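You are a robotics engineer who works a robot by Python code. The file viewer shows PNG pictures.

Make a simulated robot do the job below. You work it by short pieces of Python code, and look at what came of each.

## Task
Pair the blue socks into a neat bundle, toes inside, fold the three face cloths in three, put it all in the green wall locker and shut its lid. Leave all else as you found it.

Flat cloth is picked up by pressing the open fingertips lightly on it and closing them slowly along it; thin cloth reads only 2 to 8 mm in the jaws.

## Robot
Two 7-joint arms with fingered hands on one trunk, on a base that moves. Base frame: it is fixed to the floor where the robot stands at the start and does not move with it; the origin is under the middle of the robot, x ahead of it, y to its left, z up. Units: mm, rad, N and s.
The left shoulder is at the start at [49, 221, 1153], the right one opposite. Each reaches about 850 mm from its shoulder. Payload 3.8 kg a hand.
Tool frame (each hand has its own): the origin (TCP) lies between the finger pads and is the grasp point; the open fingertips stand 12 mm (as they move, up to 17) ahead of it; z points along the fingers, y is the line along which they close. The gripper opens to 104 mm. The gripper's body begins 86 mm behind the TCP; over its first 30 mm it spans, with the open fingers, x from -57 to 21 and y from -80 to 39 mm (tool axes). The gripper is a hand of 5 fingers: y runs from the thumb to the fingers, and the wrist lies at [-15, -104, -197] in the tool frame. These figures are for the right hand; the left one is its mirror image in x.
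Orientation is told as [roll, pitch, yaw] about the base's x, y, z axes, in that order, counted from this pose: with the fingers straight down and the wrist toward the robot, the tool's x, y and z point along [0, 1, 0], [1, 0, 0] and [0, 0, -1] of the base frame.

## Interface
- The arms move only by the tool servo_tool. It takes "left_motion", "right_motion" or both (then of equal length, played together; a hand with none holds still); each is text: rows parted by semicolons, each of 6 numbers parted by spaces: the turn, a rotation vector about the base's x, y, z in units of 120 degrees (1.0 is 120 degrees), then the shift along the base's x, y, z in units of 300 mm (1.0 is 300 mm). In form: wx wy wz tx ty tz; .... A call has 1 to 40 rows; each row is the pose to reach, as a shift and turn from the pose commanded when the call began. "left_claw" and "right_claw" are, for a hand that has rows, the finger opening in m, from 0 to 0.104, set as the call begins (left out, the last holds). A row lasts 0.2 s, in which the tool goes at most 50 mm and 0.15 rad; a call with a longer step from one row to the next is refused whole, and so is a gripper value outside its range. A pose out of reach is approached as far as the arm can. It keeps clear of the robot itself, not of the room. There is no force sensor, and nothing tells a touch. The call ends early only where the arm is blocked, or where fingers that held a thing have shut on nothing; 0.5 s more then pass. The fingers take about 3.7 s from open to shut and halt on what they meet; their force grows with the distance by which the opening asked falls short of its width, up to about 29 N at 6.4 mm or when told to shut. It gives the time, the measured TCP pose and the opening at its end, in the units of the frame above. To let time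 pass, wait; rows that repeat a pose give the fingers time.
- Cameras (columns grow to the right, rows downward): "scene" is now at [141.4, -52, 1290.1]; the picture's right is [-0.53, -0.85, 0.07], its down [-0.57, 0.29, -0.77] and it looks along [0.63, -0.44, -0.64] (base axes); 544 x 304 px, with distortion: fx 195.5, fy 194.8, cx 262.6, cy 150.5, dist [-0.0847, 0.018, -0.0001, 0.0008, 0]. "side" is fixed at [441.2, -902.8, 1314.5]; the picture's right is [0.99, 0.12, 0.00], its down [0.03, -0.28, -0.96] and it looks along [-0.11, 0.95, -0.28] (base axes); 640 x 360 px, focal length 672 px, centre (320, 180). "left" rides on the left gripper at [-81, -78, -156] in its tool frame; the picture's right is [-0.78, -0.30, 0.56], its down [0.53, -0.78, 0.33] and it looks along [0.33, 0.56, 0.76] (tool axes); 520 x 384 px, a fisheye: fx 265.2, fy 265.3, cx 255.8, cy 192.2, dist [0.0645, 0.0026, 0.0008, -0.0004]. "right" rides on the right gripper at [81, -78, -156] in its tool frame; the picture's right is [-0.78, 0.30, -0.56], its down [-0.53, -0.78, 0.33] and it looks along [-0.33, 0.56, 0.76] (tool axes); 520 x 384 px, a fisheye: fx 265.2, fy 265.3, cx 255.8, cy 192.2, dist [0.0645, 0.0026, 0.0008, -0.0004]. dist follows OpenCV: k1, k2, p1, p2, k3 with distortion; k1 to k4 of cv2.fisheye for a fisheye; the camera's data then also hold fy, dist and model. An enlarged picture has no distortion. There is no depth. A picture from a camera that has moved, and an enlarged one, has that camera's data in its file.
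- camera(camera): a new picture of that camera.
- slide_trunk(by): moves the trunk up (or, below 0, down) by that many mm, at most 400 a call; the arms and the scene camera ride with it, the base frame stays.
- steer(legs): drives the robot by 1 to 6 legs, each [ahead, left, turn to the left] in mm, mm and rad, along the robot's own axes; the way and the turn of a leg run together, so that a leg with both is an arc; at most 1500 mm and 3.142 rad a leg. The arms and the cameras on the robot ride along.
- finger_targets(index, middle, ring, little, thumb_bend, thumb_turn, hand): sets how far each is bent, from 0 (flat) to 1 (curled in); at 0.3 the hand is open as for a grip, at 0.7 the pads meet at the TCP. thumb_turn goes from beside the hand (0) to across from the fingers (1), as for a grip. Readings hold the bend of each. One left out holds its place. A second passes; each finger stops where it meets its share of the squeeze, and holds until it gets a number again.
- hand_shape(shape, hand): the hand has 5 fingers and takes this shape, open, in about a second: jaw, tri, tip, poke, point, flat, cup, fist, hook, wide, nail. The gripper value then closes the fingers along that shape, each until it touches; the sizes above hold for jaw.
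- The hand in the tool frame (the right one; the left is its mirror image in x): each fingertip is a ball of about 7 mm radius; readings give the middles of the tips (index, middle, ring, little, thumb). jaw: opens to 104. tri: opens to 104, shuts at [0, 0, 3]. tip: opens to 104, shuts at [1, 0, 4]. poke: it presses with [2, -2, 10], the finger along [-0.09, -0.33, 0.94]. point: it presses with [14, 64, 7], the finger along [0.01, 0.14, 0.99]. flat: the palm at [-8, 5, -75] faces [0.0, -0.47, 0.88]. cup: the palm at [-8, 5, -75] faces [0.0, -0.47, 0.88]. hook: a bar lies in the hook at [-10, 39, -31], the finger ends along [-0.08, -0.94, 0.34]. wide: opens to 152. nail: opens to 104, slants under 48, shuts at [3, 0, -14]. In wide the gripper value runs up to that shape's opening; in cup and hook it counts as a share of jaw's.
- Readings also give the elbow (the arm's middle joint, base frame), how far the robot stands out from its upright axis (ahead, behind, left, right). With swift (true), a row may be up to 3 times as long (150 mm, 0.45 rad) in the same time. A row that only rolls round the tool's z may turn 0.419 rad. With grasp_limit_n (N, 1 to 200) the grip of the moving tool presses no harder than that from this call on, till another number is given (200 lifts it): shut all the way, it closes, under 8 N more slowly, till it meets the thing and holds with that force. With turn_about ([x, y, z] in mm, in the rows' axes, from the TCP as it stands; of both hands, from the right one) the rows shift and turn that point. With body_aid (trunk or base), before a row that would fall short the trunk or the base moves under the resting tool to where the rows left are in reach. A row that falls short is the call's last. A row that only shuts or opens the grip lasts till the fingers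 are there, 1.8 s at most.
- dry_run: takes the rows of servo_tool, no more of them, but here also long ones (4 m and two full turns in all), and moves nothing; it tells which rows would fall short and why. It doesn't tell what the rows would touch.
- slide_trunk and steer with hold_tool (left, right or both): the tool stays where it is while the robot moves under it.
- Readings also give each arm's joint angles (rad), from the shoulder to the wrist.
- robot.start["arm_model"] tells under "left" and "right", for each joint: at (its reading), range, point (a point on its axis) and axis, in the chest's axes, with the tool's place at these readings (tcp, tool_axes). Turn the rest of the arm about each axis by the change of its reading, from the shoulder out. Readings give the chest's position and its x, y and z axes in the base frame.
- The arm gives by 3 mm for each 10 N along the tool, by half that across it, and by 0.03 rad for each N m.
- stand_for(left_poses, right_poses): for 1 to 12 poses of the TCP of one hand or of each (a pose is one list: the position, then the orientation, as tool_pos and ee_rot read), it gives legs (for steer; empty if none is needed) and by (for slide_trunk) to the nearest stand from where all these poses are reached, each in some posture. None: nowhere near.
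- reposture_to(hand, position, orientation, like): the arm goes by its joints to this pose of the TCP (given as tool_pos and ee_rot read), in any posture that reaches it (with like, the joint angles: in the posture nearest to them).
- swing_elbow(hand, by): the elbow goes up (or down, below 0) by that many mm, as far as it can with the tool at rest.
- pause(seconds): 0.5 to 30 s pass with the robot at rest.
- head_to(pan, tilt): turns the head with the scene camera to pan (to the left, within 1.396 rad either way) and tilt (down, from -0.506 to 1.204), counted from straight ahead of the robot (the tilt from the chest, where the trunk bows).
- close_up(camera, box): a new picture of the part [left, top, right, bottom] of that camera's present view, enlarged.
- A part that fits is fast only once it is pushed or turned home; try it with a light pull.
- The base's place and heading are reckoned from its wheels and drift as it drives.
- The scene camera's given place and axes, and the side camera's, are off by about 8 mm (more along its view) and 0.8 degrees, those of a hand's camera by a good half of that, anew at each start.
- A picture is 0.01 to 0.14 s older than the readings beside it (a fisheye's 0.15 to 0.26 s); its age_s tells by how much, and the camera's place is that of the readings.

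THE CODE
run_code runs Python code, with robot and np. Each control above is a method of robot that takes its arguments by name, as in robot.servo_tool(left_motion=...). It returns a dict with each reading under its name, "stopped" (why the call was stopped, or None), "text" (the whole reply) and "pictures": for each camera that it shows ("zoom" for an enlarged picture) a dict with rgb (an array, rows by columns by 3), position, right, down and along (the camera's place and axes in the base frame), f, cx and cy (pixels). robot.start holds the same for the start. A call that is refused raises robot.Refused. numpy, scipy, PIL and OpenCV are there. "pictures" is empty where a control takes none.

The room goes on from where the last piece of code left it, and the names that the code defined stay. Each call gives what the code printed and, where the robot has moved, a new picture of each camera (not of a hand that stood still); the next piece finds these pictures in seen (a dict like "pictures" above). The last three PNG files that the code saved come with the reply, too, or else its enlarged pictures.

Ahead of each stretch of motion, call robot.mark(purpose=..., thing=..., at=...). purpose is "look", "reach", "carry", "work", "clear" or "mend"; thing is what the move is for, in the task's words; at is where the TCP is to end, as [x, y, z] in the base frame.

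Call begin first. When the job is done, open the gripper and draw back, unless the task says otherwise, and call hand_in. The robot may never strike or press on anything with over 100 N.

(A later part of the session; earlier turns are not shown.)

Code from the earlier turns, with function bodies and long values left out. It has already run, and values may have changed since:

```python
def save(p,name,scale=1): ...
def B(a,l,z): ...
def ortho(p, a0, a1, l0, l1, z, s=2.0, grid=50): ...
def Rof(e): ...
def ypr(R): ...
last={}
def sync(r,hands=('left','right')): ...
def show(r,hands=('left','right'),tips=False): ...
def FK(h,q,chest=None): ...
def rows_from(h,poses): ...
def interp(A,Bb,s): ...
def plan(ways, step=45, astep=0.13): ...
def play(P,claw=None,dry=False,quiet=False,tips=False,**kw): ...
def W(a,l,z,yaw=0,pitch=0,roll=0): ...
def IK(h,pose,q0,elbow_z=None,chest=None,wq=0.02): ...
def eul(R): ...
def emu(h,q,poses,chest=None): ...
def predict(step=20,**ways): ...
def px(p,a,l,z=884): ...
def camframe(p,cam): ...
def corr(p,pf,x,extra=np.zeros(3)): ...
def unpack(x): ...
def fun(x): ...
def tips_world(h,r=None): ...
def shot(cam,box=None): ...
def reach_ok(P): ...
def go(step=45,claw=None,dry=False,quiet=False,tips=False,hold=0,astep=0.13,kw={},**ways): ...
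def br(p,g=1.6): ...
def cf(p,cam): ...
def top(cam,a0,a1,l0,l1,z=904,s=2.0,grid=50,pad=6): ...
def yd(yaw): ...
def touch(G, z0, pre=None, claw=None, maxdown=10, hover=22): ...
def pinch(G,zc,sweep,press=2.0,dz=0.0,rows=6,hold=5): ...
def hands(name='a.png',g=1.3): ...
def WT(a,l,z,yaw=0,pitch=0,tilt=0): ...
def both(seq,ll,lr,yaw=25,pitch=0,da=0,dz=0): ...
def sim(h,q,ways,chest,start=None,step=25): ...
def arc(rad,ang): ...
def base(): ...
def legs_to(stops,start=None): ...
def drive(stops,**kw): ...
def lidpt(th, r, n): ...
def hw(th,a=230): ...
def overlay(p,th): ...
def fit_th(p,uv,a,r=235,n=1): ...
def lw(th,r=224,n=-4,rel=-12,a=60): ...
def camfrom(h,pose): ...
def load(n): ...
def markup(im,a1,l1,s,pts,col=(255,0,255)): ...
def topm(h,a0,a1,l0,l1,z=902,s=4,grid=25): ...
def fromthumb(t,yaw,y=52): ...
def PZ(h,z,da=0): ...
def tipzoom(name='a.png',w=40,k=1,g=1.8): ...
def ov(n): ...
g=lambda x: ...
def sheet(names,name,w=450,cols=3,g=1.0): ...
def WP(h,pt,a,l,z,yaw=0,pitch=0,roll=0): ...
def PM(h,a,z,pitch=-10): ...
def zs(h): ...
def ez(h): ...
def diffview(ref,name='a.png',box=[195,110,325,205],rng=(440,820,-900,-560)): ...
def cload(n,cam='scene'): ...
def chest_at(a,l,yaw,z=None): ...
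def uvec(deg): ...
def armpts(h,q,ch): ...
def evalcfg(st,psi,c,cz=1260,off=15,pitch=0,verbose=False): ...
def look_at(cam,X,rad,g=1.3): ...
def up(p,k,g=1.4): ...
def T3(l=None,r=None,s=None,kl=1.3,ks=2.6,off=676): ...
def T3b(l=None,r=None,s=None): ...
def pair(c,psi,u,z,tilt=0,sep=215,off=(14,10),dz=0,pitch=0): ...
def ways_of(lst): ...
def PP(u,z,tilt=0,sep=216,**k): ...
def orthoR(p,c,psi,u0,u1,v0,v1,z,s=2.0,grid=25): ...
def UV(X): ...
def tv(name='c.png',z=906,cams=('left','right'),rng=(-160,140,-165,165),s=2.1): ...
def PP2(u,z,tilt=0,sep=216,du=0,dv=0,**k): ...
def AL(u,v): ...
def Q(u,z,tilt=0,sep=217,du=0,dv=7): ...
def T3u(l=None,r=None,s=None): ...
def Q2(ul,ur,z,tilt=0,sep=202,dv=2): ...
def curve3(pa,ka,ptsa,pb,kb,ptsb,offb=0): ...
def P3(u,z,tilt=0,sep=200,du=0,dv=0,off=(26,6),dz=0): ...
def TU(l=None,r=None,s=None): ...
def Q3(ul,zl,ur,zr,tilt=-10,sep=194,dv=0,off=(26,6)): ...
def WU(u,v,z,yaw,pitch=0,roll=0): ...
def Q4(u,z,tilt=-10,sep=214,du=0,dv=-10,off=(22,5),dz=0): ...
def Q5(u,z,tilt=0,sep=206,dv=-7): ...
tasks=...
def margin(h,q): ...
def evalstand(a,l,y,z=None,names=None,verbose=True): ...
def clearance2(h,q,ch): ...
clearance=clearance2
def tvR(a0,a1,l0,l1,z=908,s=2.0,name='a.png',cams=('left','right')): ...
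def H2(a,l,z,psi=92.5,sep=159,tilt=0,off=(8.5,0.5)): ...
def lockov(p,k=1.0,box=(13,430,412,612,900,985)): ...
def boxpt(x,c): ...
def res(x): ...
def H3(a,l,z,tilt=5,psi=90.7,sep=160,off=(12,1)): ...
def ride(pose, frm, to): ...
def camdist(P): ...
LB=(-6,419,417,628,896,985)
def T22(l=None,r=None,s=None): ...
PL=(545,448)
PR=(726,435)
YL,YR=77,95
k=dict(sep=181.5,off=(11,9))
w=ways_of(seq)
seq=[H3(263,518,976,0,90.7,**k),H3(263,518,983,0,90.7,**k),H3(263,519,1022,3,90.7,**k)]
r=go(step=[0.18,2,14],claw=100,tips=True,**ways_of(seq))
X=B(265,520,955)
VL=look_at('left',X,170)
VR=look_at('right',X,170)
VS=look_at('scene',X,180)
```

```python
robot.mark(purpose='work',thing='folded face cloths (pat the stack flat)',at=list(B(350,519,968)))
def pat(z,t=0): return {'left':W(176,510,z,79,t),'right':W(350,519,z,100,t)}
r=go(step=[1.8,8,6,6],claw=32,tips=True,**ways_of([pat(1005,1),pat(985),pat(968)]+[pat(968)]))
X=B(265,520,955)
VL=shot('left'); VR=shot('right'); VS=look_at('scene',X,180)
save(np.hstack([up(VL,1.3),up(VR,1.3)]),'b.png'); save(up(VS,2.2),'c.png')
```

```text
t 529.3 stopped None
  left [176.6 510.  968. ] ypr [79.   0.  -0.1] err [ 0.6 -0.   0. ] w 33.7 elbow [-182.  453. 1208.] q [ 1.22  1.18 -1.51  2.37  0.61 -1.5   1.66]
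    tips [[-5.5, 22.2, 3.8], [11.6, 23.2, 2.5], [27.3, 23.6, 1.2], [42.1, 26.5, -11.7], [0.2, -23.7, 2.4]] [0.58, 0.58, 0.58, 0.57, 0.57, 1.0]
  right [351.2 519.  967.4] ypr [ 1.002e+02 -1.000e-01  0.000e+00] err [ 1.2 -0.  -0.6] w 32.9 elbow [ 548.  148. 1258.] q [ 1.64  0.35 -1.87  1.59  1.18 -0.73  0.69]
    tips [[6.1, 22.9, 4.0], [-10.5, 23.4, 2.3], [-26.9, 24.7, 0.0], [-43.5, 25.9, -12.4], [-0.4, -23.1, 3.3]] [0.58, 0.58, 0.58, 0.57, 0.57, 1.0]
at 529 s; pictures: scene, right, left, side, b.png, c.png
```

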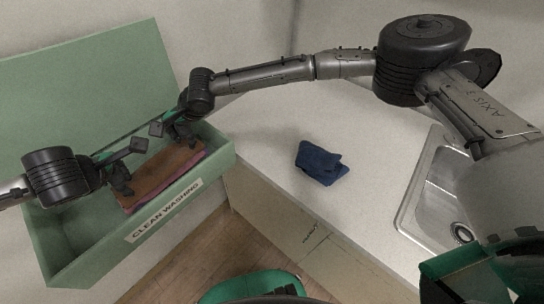

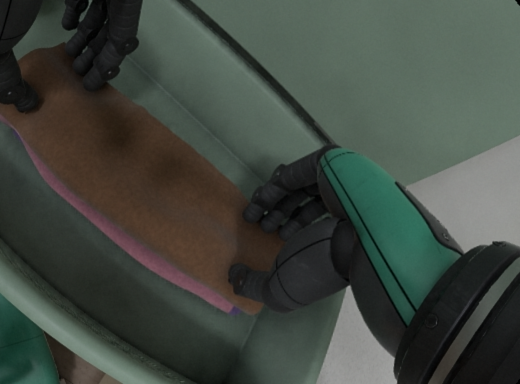

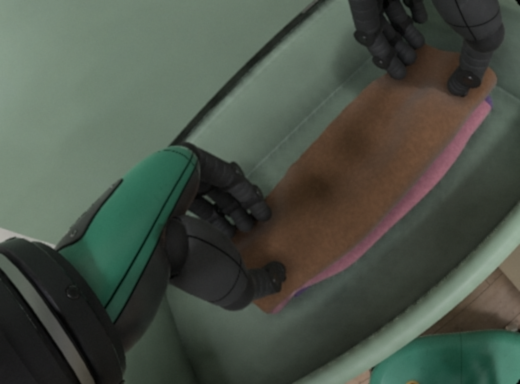

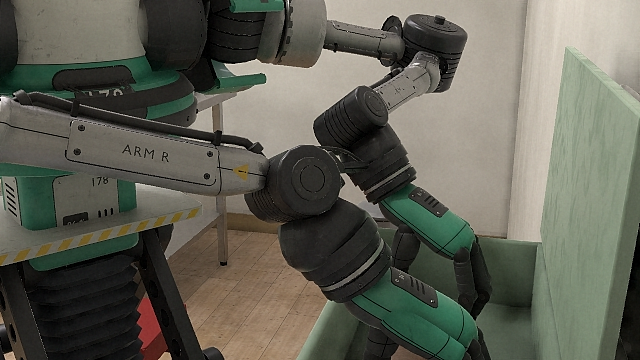

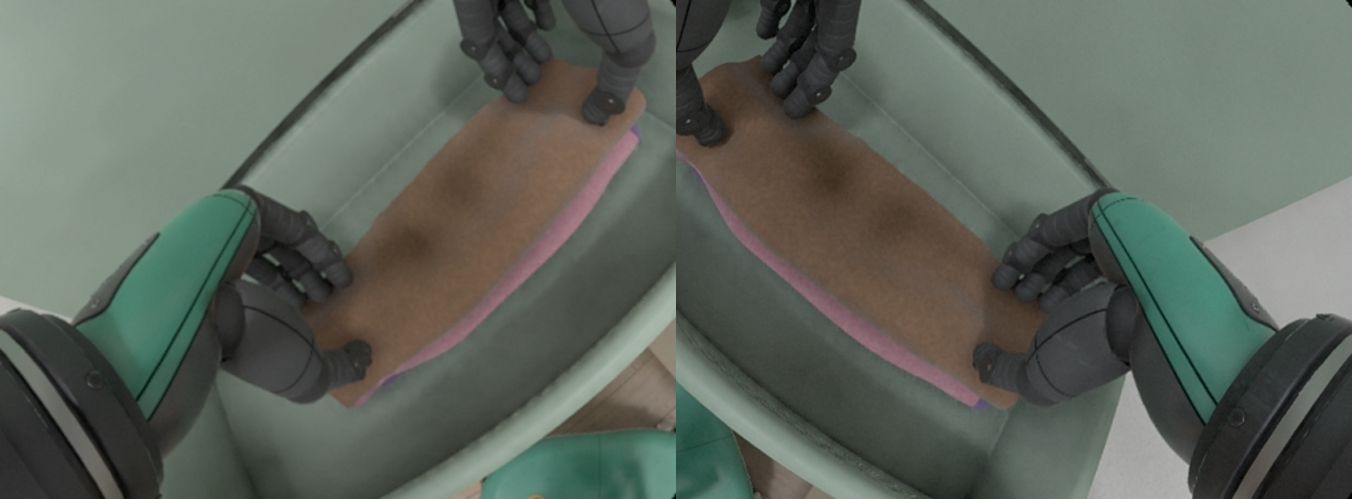

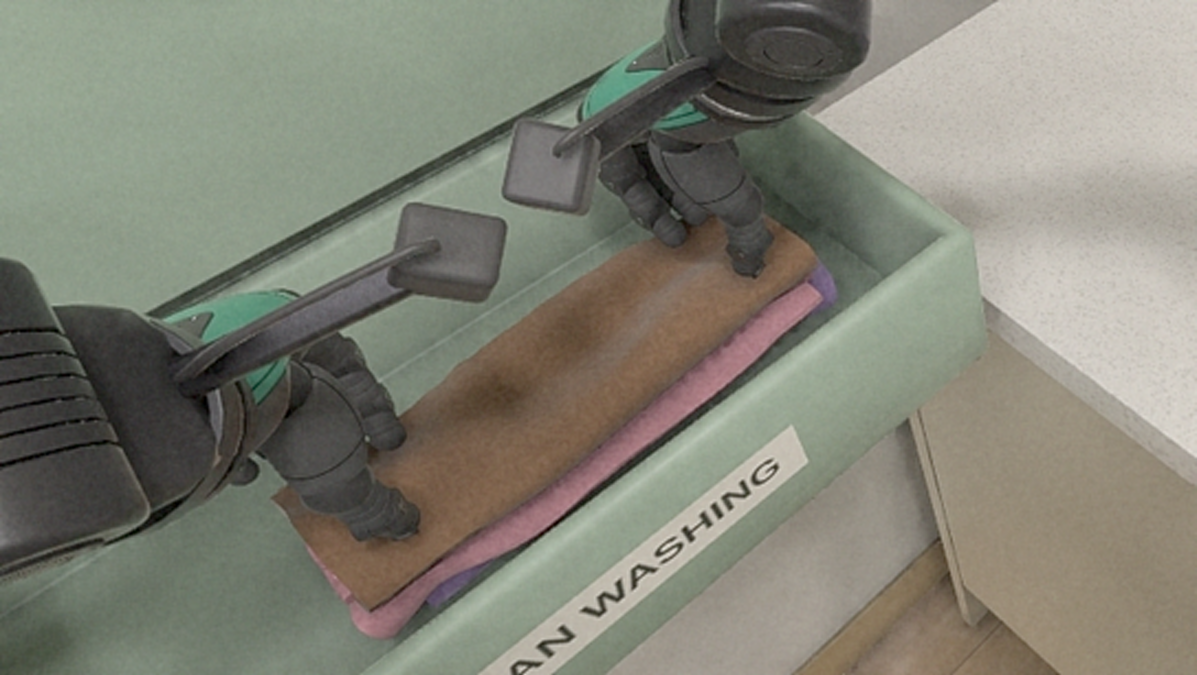

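```python
VS=look_at('scene',B(578,220,918),110); save(up(VS,2.2,1.8),'a.png')
save(br({'rgb':ortho(VS,490,680,110,330,920,3.6,25)},1.8),'b.png')
ql0=np.array(last['left_joint angles']); qr0=np.array(last['right_joint angles'])
tasks['sockpick']={'left':W(574,218,925,0,0)}
tasks['sockput']={'left':W(60,522,922,0,12)}
tasks['sockput_hi']={'left':W(62,515,1060,5,12)}
tasks['rwait']={'right':W(590,-20,1060,55,0)}
evalstand(*base(),names=['sockpick','sockput','sockput_hi','rwait'])
```

```text
sockpick left err 0.0 marg 0.22 clr 117 [ 174.  374. 1155.] [ 1.24 -0.18 -1.61  1.31  0.83 -0.96  0.66]
   sockput left err 0.0 marg 0.40 clr 41 [-270.  384. 1250.] [ 1.21  1.59 -1.55  2.11  1.6  -0.85 -0.54]
   sockput_hi left err 0.0 marg 0.27 clr 55 [-286.  362. 1264.] [ 1.5   1.69 -1.41  2.24  1.76 -1.19 -0.37]
   rwait right err 26.2 marg 0.01 clr 447 [ 354. -337. 1242.] [ 1.69  2.56 -1.57  2.5   1.63 -1.09 -0.06]
at 529 s; pictures: a.png, b.png
```

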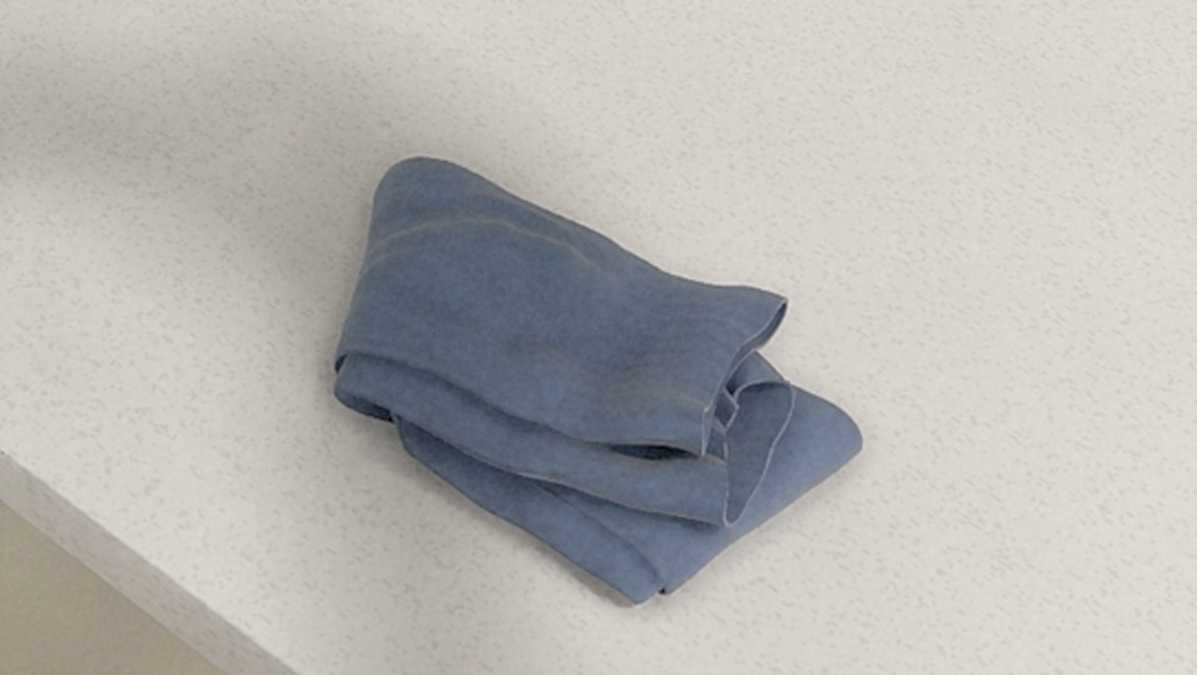

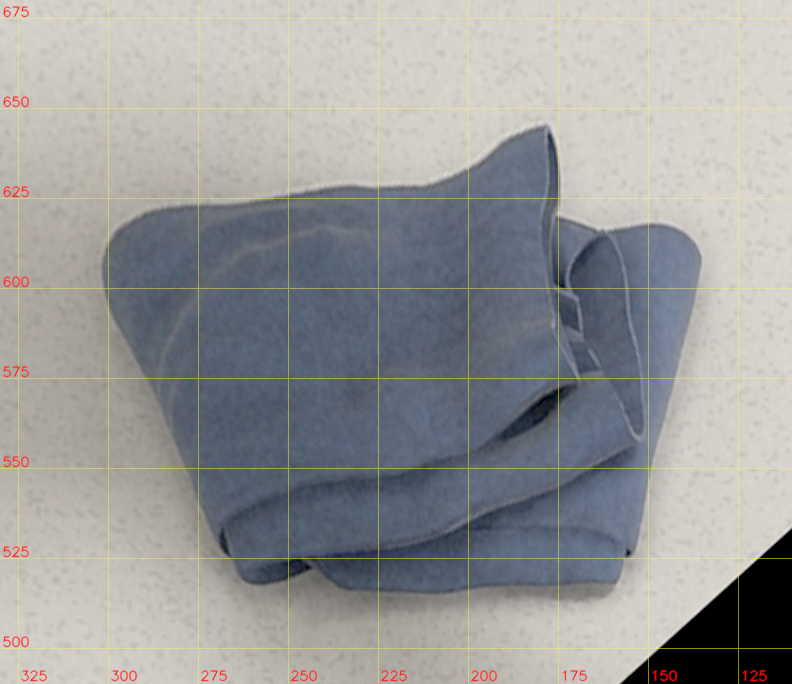

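```python
Lw=[W(177,510,1000,79,1),W(195,505,1045,74,4),W(300,460,1055,52,4),W(440,360,1045,25,2),W(560,232,1005,2,0)]
Rw=[W(351,519,1000,100,1),W(378,505,1050,99,3),W(510,410,1062,88,3),W(625,235,1062,72,2),W(690,35,1050,58,0)]
predict(left=Lw,right=Rw)
P=plan({'left':Lw,'right':Rw},[16,30,48,48,48]); print(camdist(P),len(P['left']))
robot.mark(purpose='reach',thing='blue sock bundle',at=list(B(576,218,925)))
r=go(left=Lw,right=Rw,step=[16,30,48,48,48],claw={'left':104,'right':44})
r=robot.hand_shape(shape='wide',hand='left'); last.update(r); print(r['left_width'],r['left_fingertips'])
X=B(578,220,918)
VL=look_at('left',X,110); VR=look_at('right',X,110); VS=look_at('scene',B(265,520,950),190)
save(np.hstack([up(VL,1.3,1.8),up(VR,1.3,1.8)]),'b.png'); save(up(VS,2.2),'c.png')
tvR(470,690,100,330,912,2.4,'a.png')
```

```text
left end q [ 1.39 -0.1  -1.53  1.47  0.94 -1.1   0.71] elbow [ 166.  401. 1196.] min z 1196.0 l range 401.0 493.0 max q2 1.19 q6 -1.59 q4 2.38
right end q [ 1.92  2.28 -1.78  2.25  1.47 -1.08 -0.06] elbow [ 437. -311. 1202.] min z 1202.0 l range -311.0 148.0 max q2 2.28 q6 -1.08 q4 2.29
[44, 43, 43, 48, 54, 66, 78, 91, 105, 108, 113, 119, 126, 134, 139, 144, 152, 161, 172] 19
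t 533.7 stopped None
  left [ 561.   230.7 1004.8] ypr [ 2.   0.  -0.1] err [ 1.  -1.3 -0.2] w 99.2 elbow [ 167.  400. 1199.] q [ 1.39 -0.11 -1.54  1.46  0.94 -1.09  0.72]
  right [ 691.3   34.7 1049.4] ypr [58.2 -0.2  0.1] err [ 1.3 -0.3 -0.6] w 43.7 elbow [ 437. -312. 1205.] q [ 1.92  2.28 -1.78  2.25  1.47 -1.06 -0.07]
149.8 [[-6.1, 82.2, -12.8], [10.7, 81.8, -11.8], [26.9, 79.6, -13.2], [44.1, 73.0, -31.8], [-1.8, -83.1, -14.1]]
at 535 s; pictures: scene, right, left, side, b.png, c.png, a.png
```

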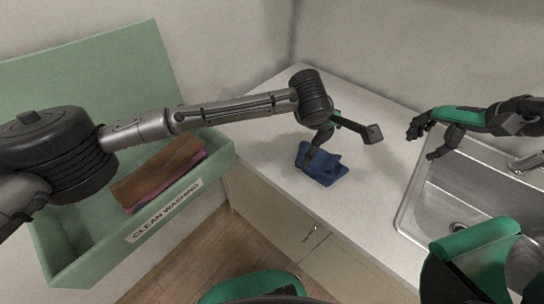

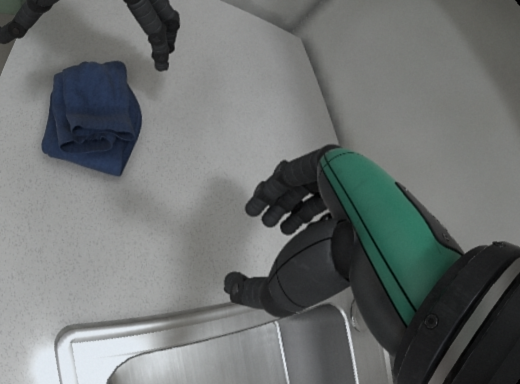

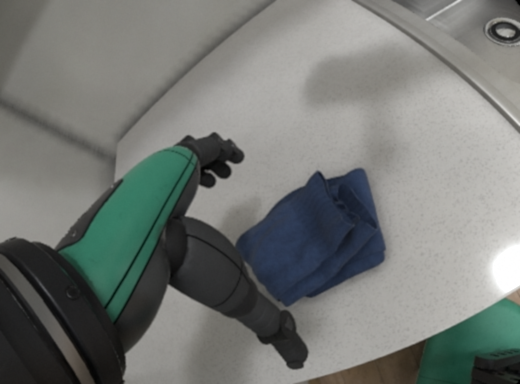

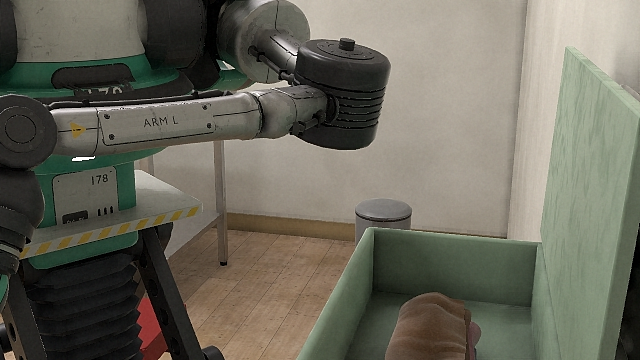

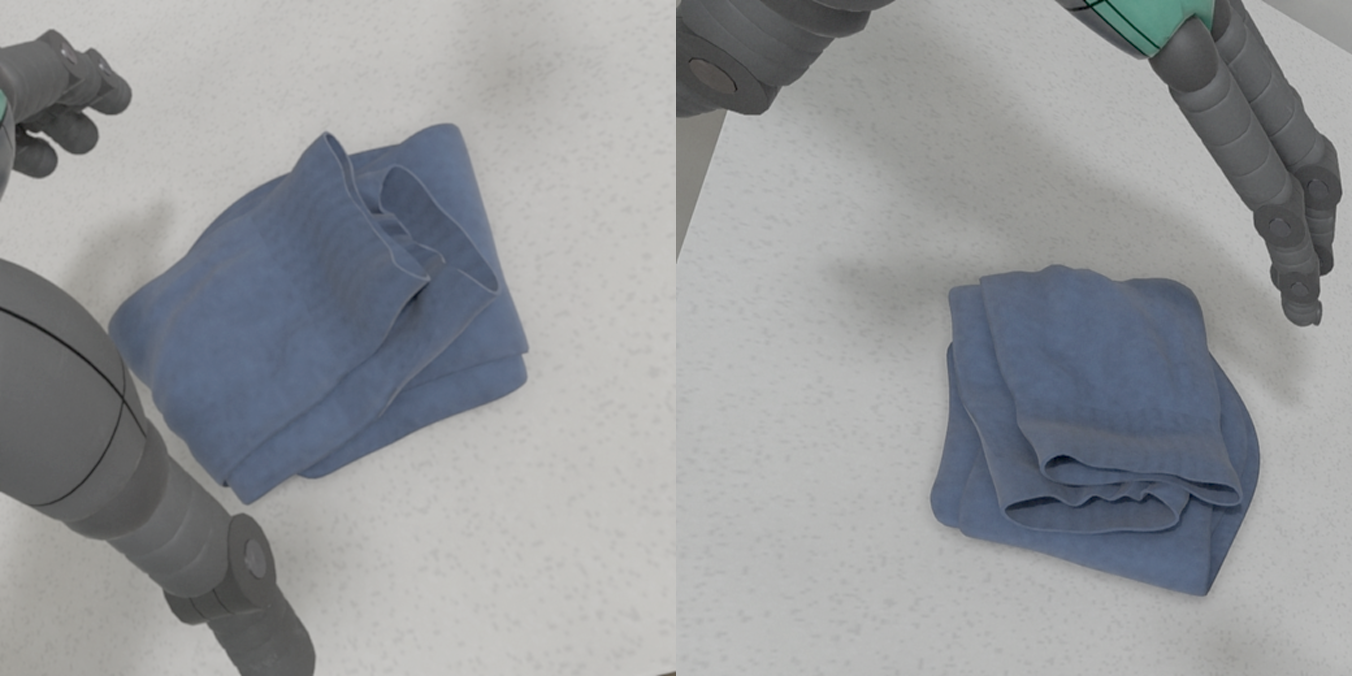

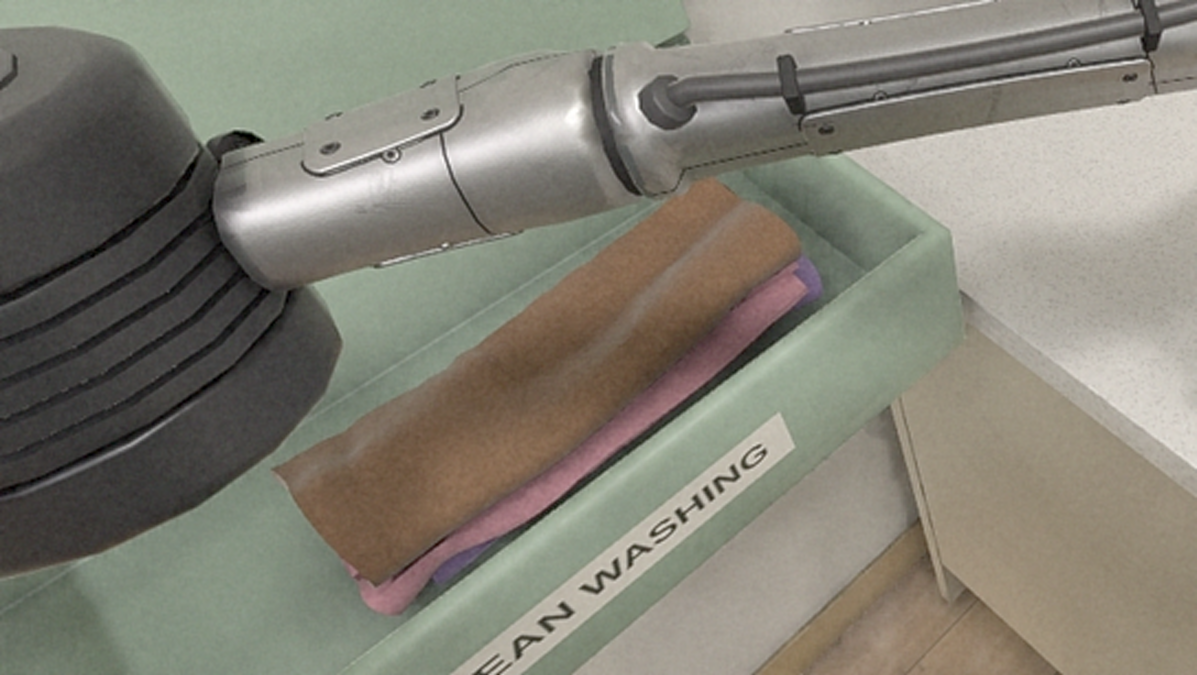

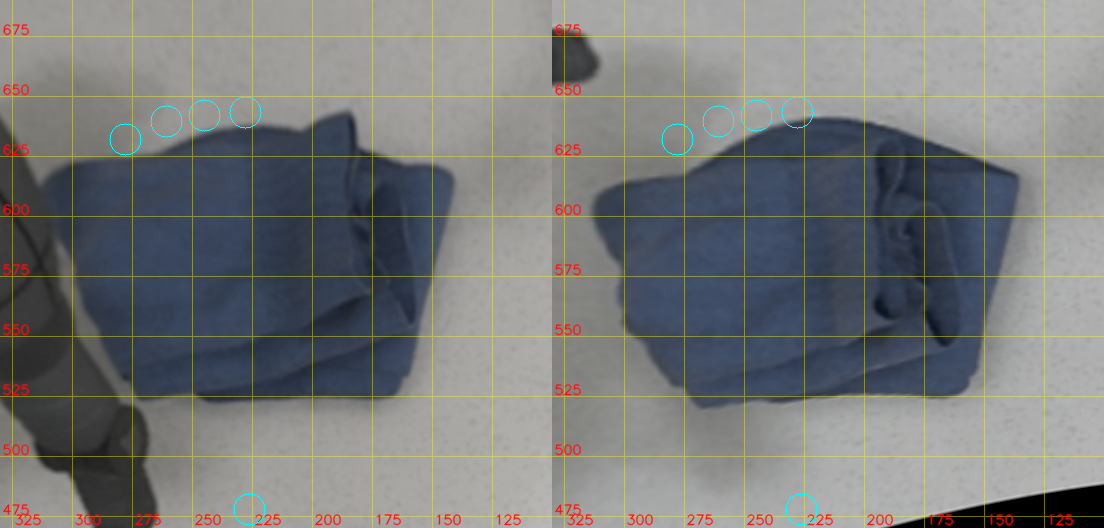

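```python
PSK=(582,215)
r=go(left=[W(580,217,960,0),W(*PSK,935,0),W(*PSK,921,0)],step=[20,12,7],claw={'left':130},tips=True)
X=B(578,220,918)
VL=look_at('left',X,120); VR=look_at('right',X,120)
save(np.hstack([up(VL,1.3,1.8),up(VR,1.3,1.8)]),'b.png')
```

```text
t 536.6 stopped None
  left [582.8 214.5 920.7] ypr [0.1 0.  0.1] err [ 0.8 -0.5 -0.3] w 129.9 elbow [ 180.  364. 1152.] q [ 1.22 -0.21 -1.6   1.25  0.82 -0.96  0.64]
    tips [[-5.9, 71.3, -5.1], [11.1, 71.8, -3.5], [27.2, 73.4, -7.5], [42.4, 68.2, -28.0], [0.7, -71.2, -5.9]] [0.23, 0.23, 0.21, 0.13, 0.0, 1.0]
at 537 s; pictures: scene, left, side, b.png
```

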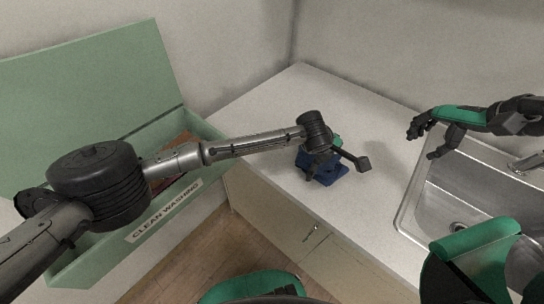

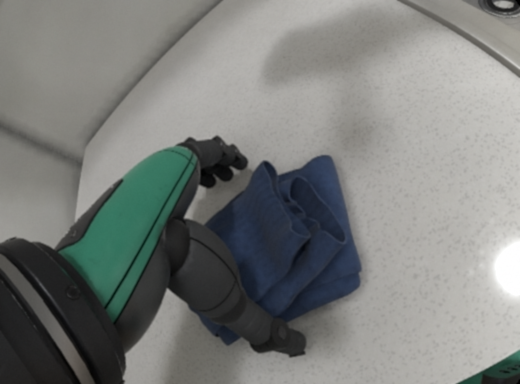

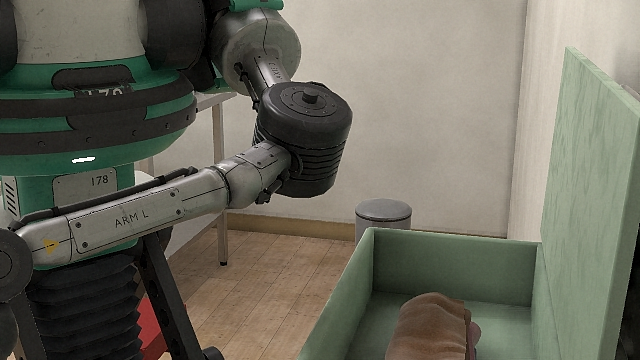

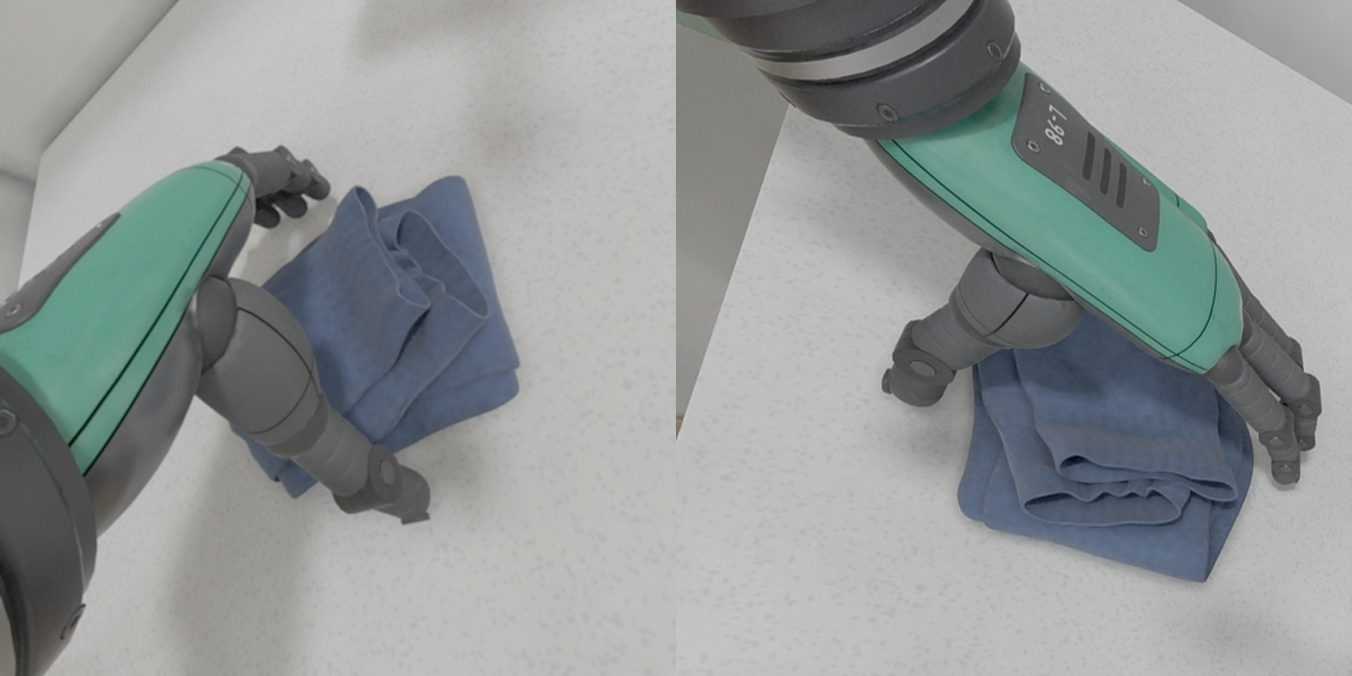

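```python
zs=[918,918,919,920.5,921.5,922.5]
r=go(left=[W(*PSK,z_,0) for z_ in zs],step=10,claw={'left':20},hold=8,tips=True,kw={'grasp_limit_n':5})
X=B(578,220,925)
VL=look_at('left',X,120); VR=look_at('right',X,120); VS=look_at('scene',X,130)
save(np.hstack([up(VL,1.3,1.8),up(VR,1.3,1.8)]),'b.png'); save(up(VS,2.2,1.8),'c.png')
```

```text
t 539.9 stopped None
  left [582.4 214.2 922.8] ypr [ 0.1 -0.1  0.2] err [ 0.4 -0.8  0.3] w 16.3 elbow [ 180.  364. 1152.] q [ 1.22 -0.21 -1.6   1.26  0.82 -0.96  0.64]
    tips [[-5.4, 11.0, 4.0], [11.5, 10.5, 4.8], [28.1, 6.9, -0.3], [42.5, 8.1, -12.6], [-0.6, -20.4, 2.8]] [0.67, 0.67, 0.7, 0.7, 0.59, 1.0]
at 541 s; pictures: scene, left, side, b.png, c.png
```

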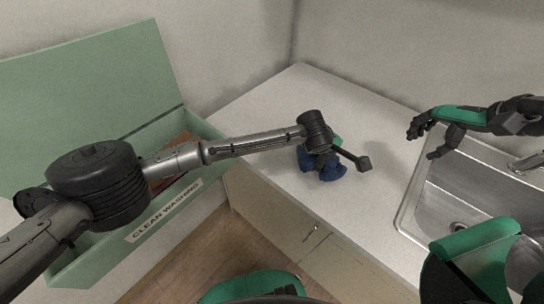

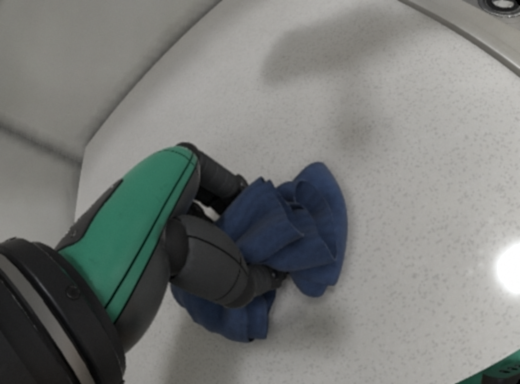

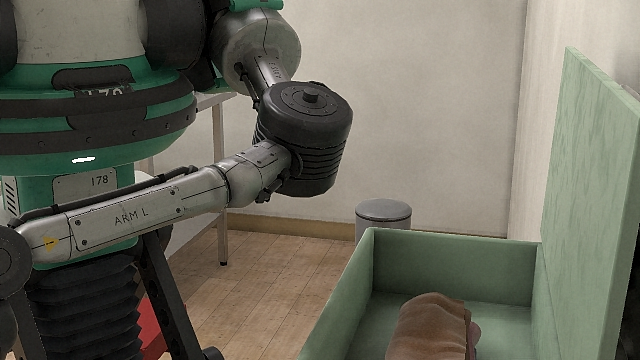

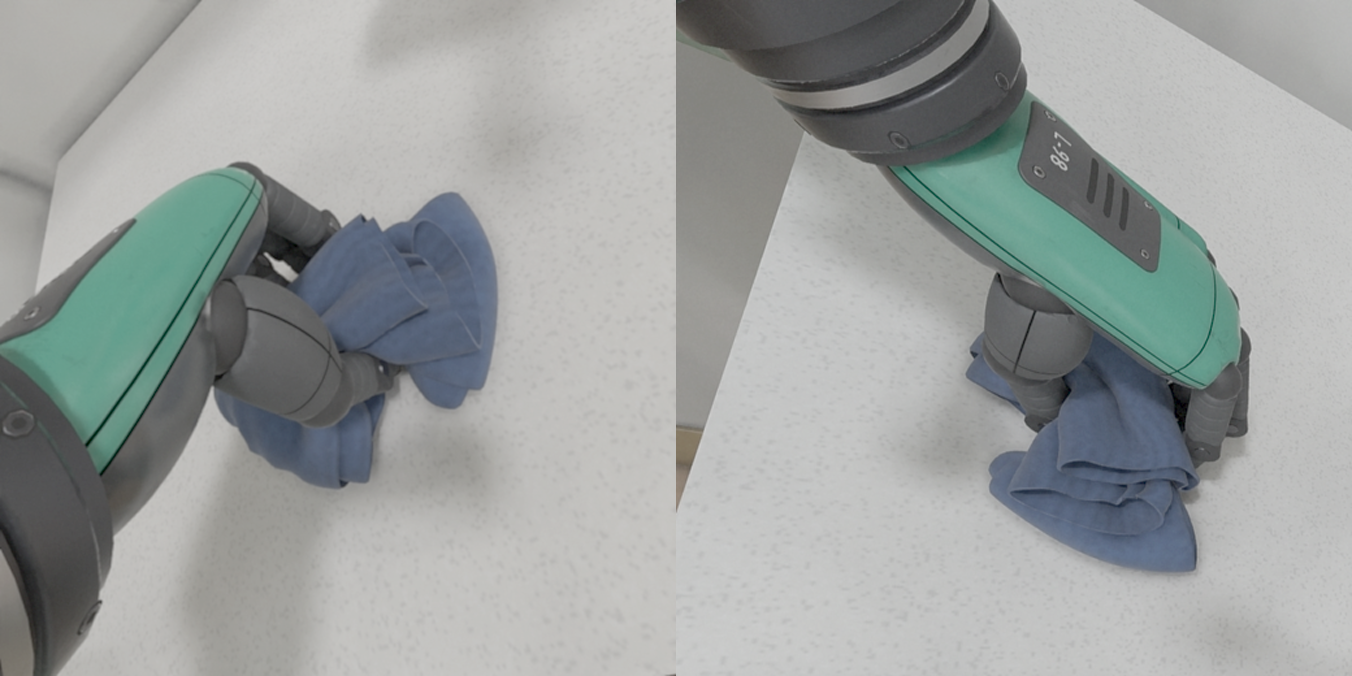

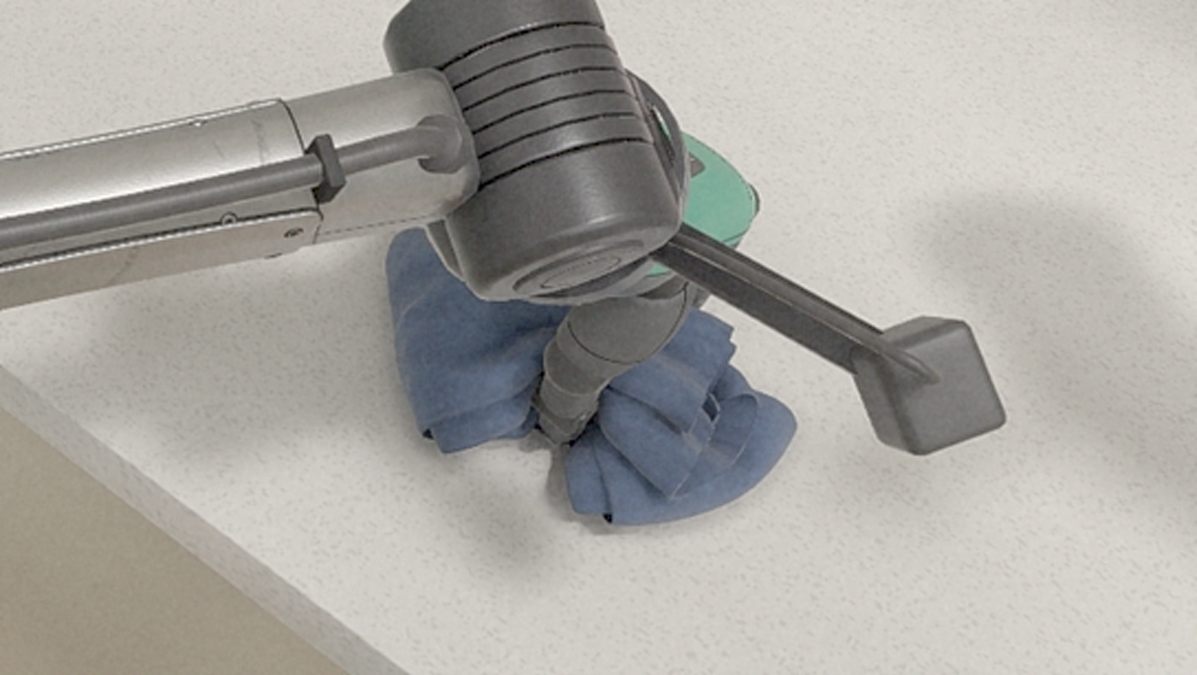

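```python
robot.mark(purpose='carry',thing='blue sock bundle',at=list(B(60,520,925)))
r=go(left=[W(582,215,945,0),W(570,225,1000,1,1),W(535,255,1060,3,4)],step=[9,20,26],tips=True)
X=B(535,262,1040)
VL=look_at('left',X,120); VR=look_at('right',X,120); VS=look_at('scene',X,130)
save(np.hstack([up(VL,1.3,1.8),up(VR,1.3,1.8)]),'b.png'); save(up(VS,2.2,1.8),'c.png')
```

```text
t 543.3 stopped None
  left [ 534.8  254.2 1060.4] ypr [2.9 3.9 0. ] err [-0.2 -0.8  0.4] w 8.9 elbow [ 154.  420. 1242.] q [ 1.54 -0.03 -1.5   1.54  1.14 -1.19  0.7 ]
    tips [[-7.6, 8.2, 4.5], [10.7, 8.6, 4.4], [27.9, 3.4, 1.1], [43.0, 4.1, -11.9], [-1.2, -22.2, 4.2]] [0.67, 0.69, 0.71, 0.71, 0.61, 1.0]
at 544 s; pictures: scene, left, side, b.png, c.png
```

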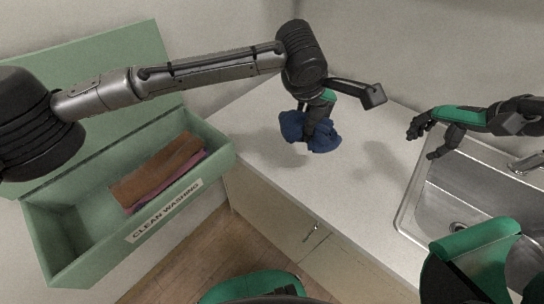

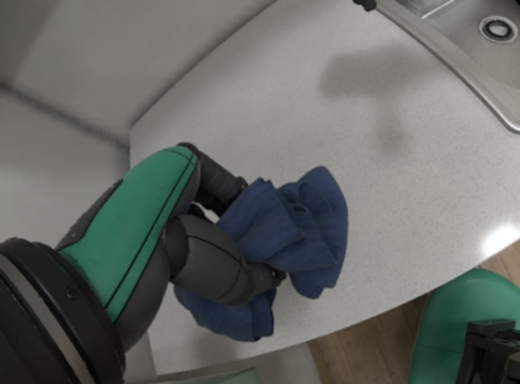

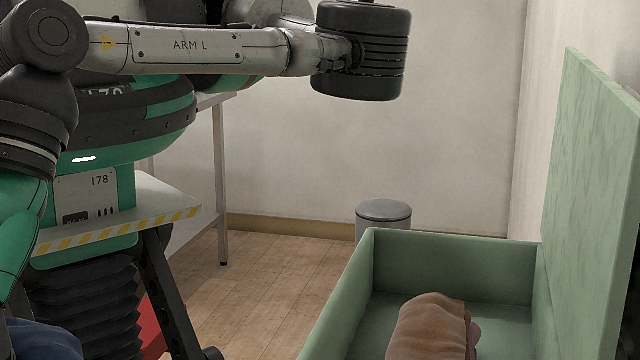

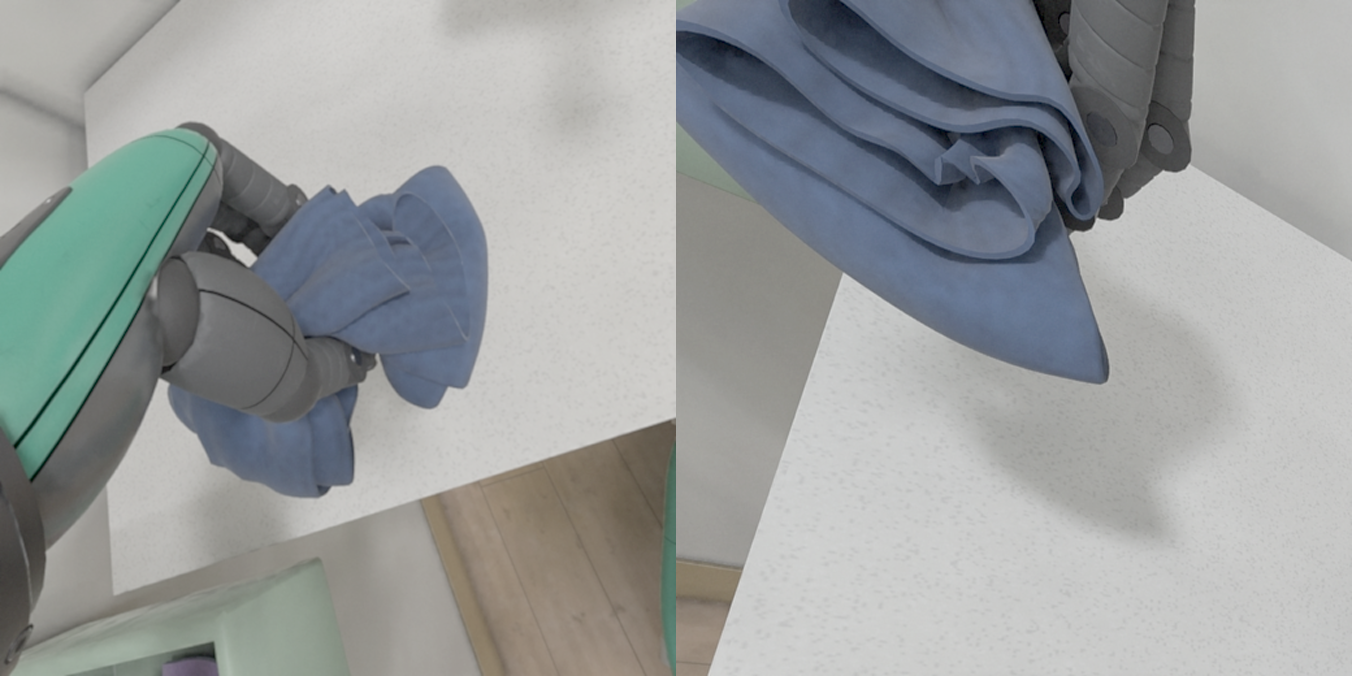

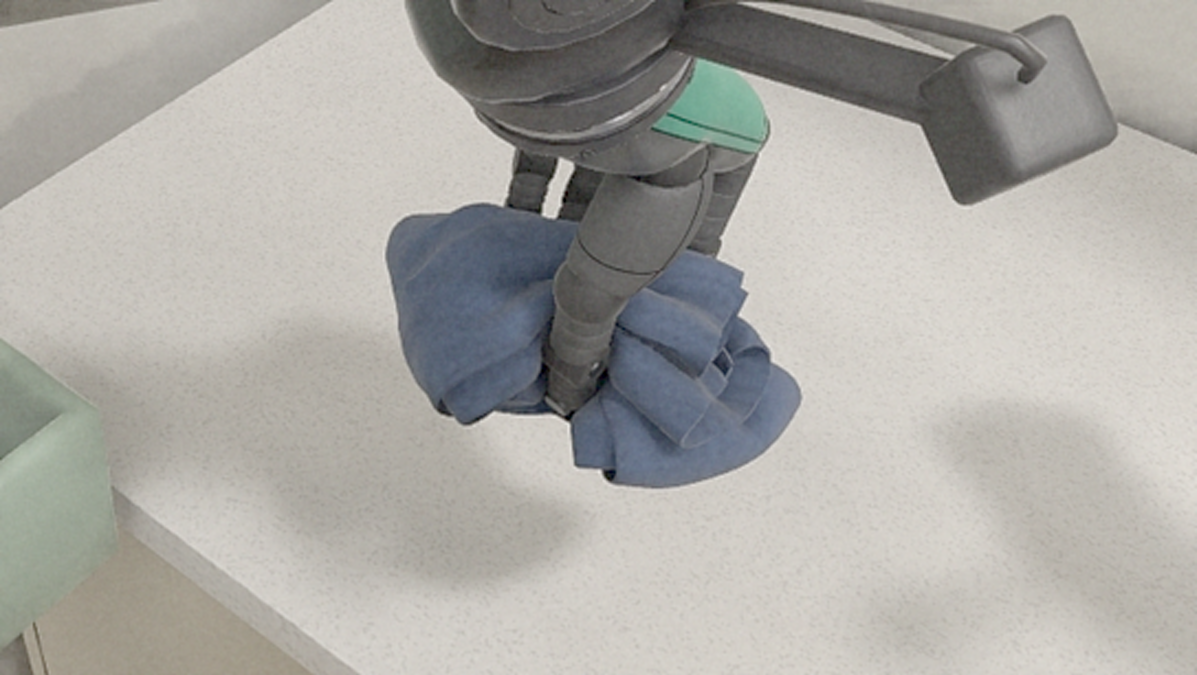

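```python
Lw=[W(410,385,1062,8,6),W(250,485,1060,10,9),W(110,514,1050,4,12),W(66,516,1020,1,13),W(64,516,960,0.7,12)]
predict(left=Lw)
o=emu('left',last['left_joint angles'],plan({'left':Lw+[W(64,516,920,0.7,10)]},30)['left'])
print([ (int(clearance(h,q,None)),round(float(margin(h,q)),2)) for h in ['left'] for q,_ in o])
d=go(dry=True,left=Lw,step=38)
```

```text
left end q [ 1.3   1.63 -1.54  2.17  1.63 -0.93 -0.49] elbow [-276.  376. 1257.] min z 1240.0 l range 372.0 495.0 max q2 1.65 q6 -1.21 q4 2.21
[(140, 0.45), (127, 0.53), (115, 0.61), (106, 0.68), (97, 0.69), (91, 0.65), (86, 0.62), (83, 0.57), (86, 0.52), (94, 0.48), (102, 0.45), (104, 0.43), (104, 0.41), (91, 0.4), (83, 0.37), (76, 0.34), (69, 0.32), (62, 0.31), (54, 0.31), (51, 0.3), (48, 0.3), (47, 0.31), (47, 0.32), (47, 0.34), (47, 0.36), (47, 0.39)]
18 rows: every row is in reach
at 548 s; pictures: scene, side
```

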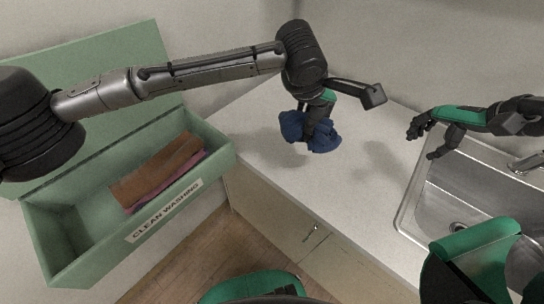

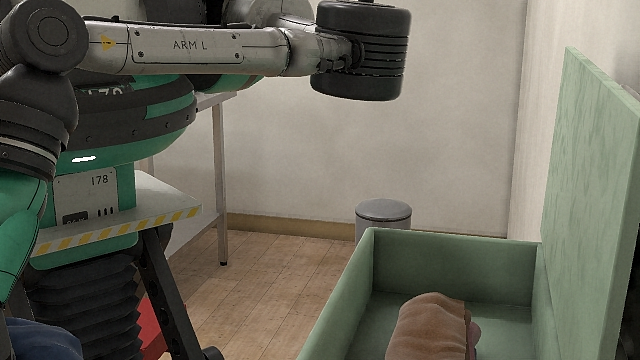

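```python
Lw=[W(410,385,1062,8,6),W(250,485,1060,10,9),W(110,514,1050,4,12),W(66,516,1025,1,12),W(64,516,990,0.7,11)]
r=go(left=Lw,step=[40,42,38,24,16],tips=True)
X=B(64,520,960)
VL=shot('left'); VS=look_at('scene',X,190)
save(lockov(VL,2.0,LB),'b.png'); save(up(VS,2.2,1.6),'c.png')
```

```text
t 556.5 stopped None
  left [ 63.9 515.3 990.3] ypr [ 0.8 11.3 -0.2] err [-0.1 -0.7  0.3] w 9.2 elbow [-281.  369. 1263.] q [ 1.29  1.66 -1.44  2.2   1.7  -1.   -0.49]
    tips [[-7.6, 8.2, 4.5], [10.7, 8.6, 4.4], [27.9, 3.4, 1.1], [43.0, 4.1, -11.9], [-1.2, -22.2, 4.2]] [0.67, 0.69, 0.71, 0.71, 0.61, 1.0]
at 556 s; pictures: scene, left, side, b.png, c.png
```

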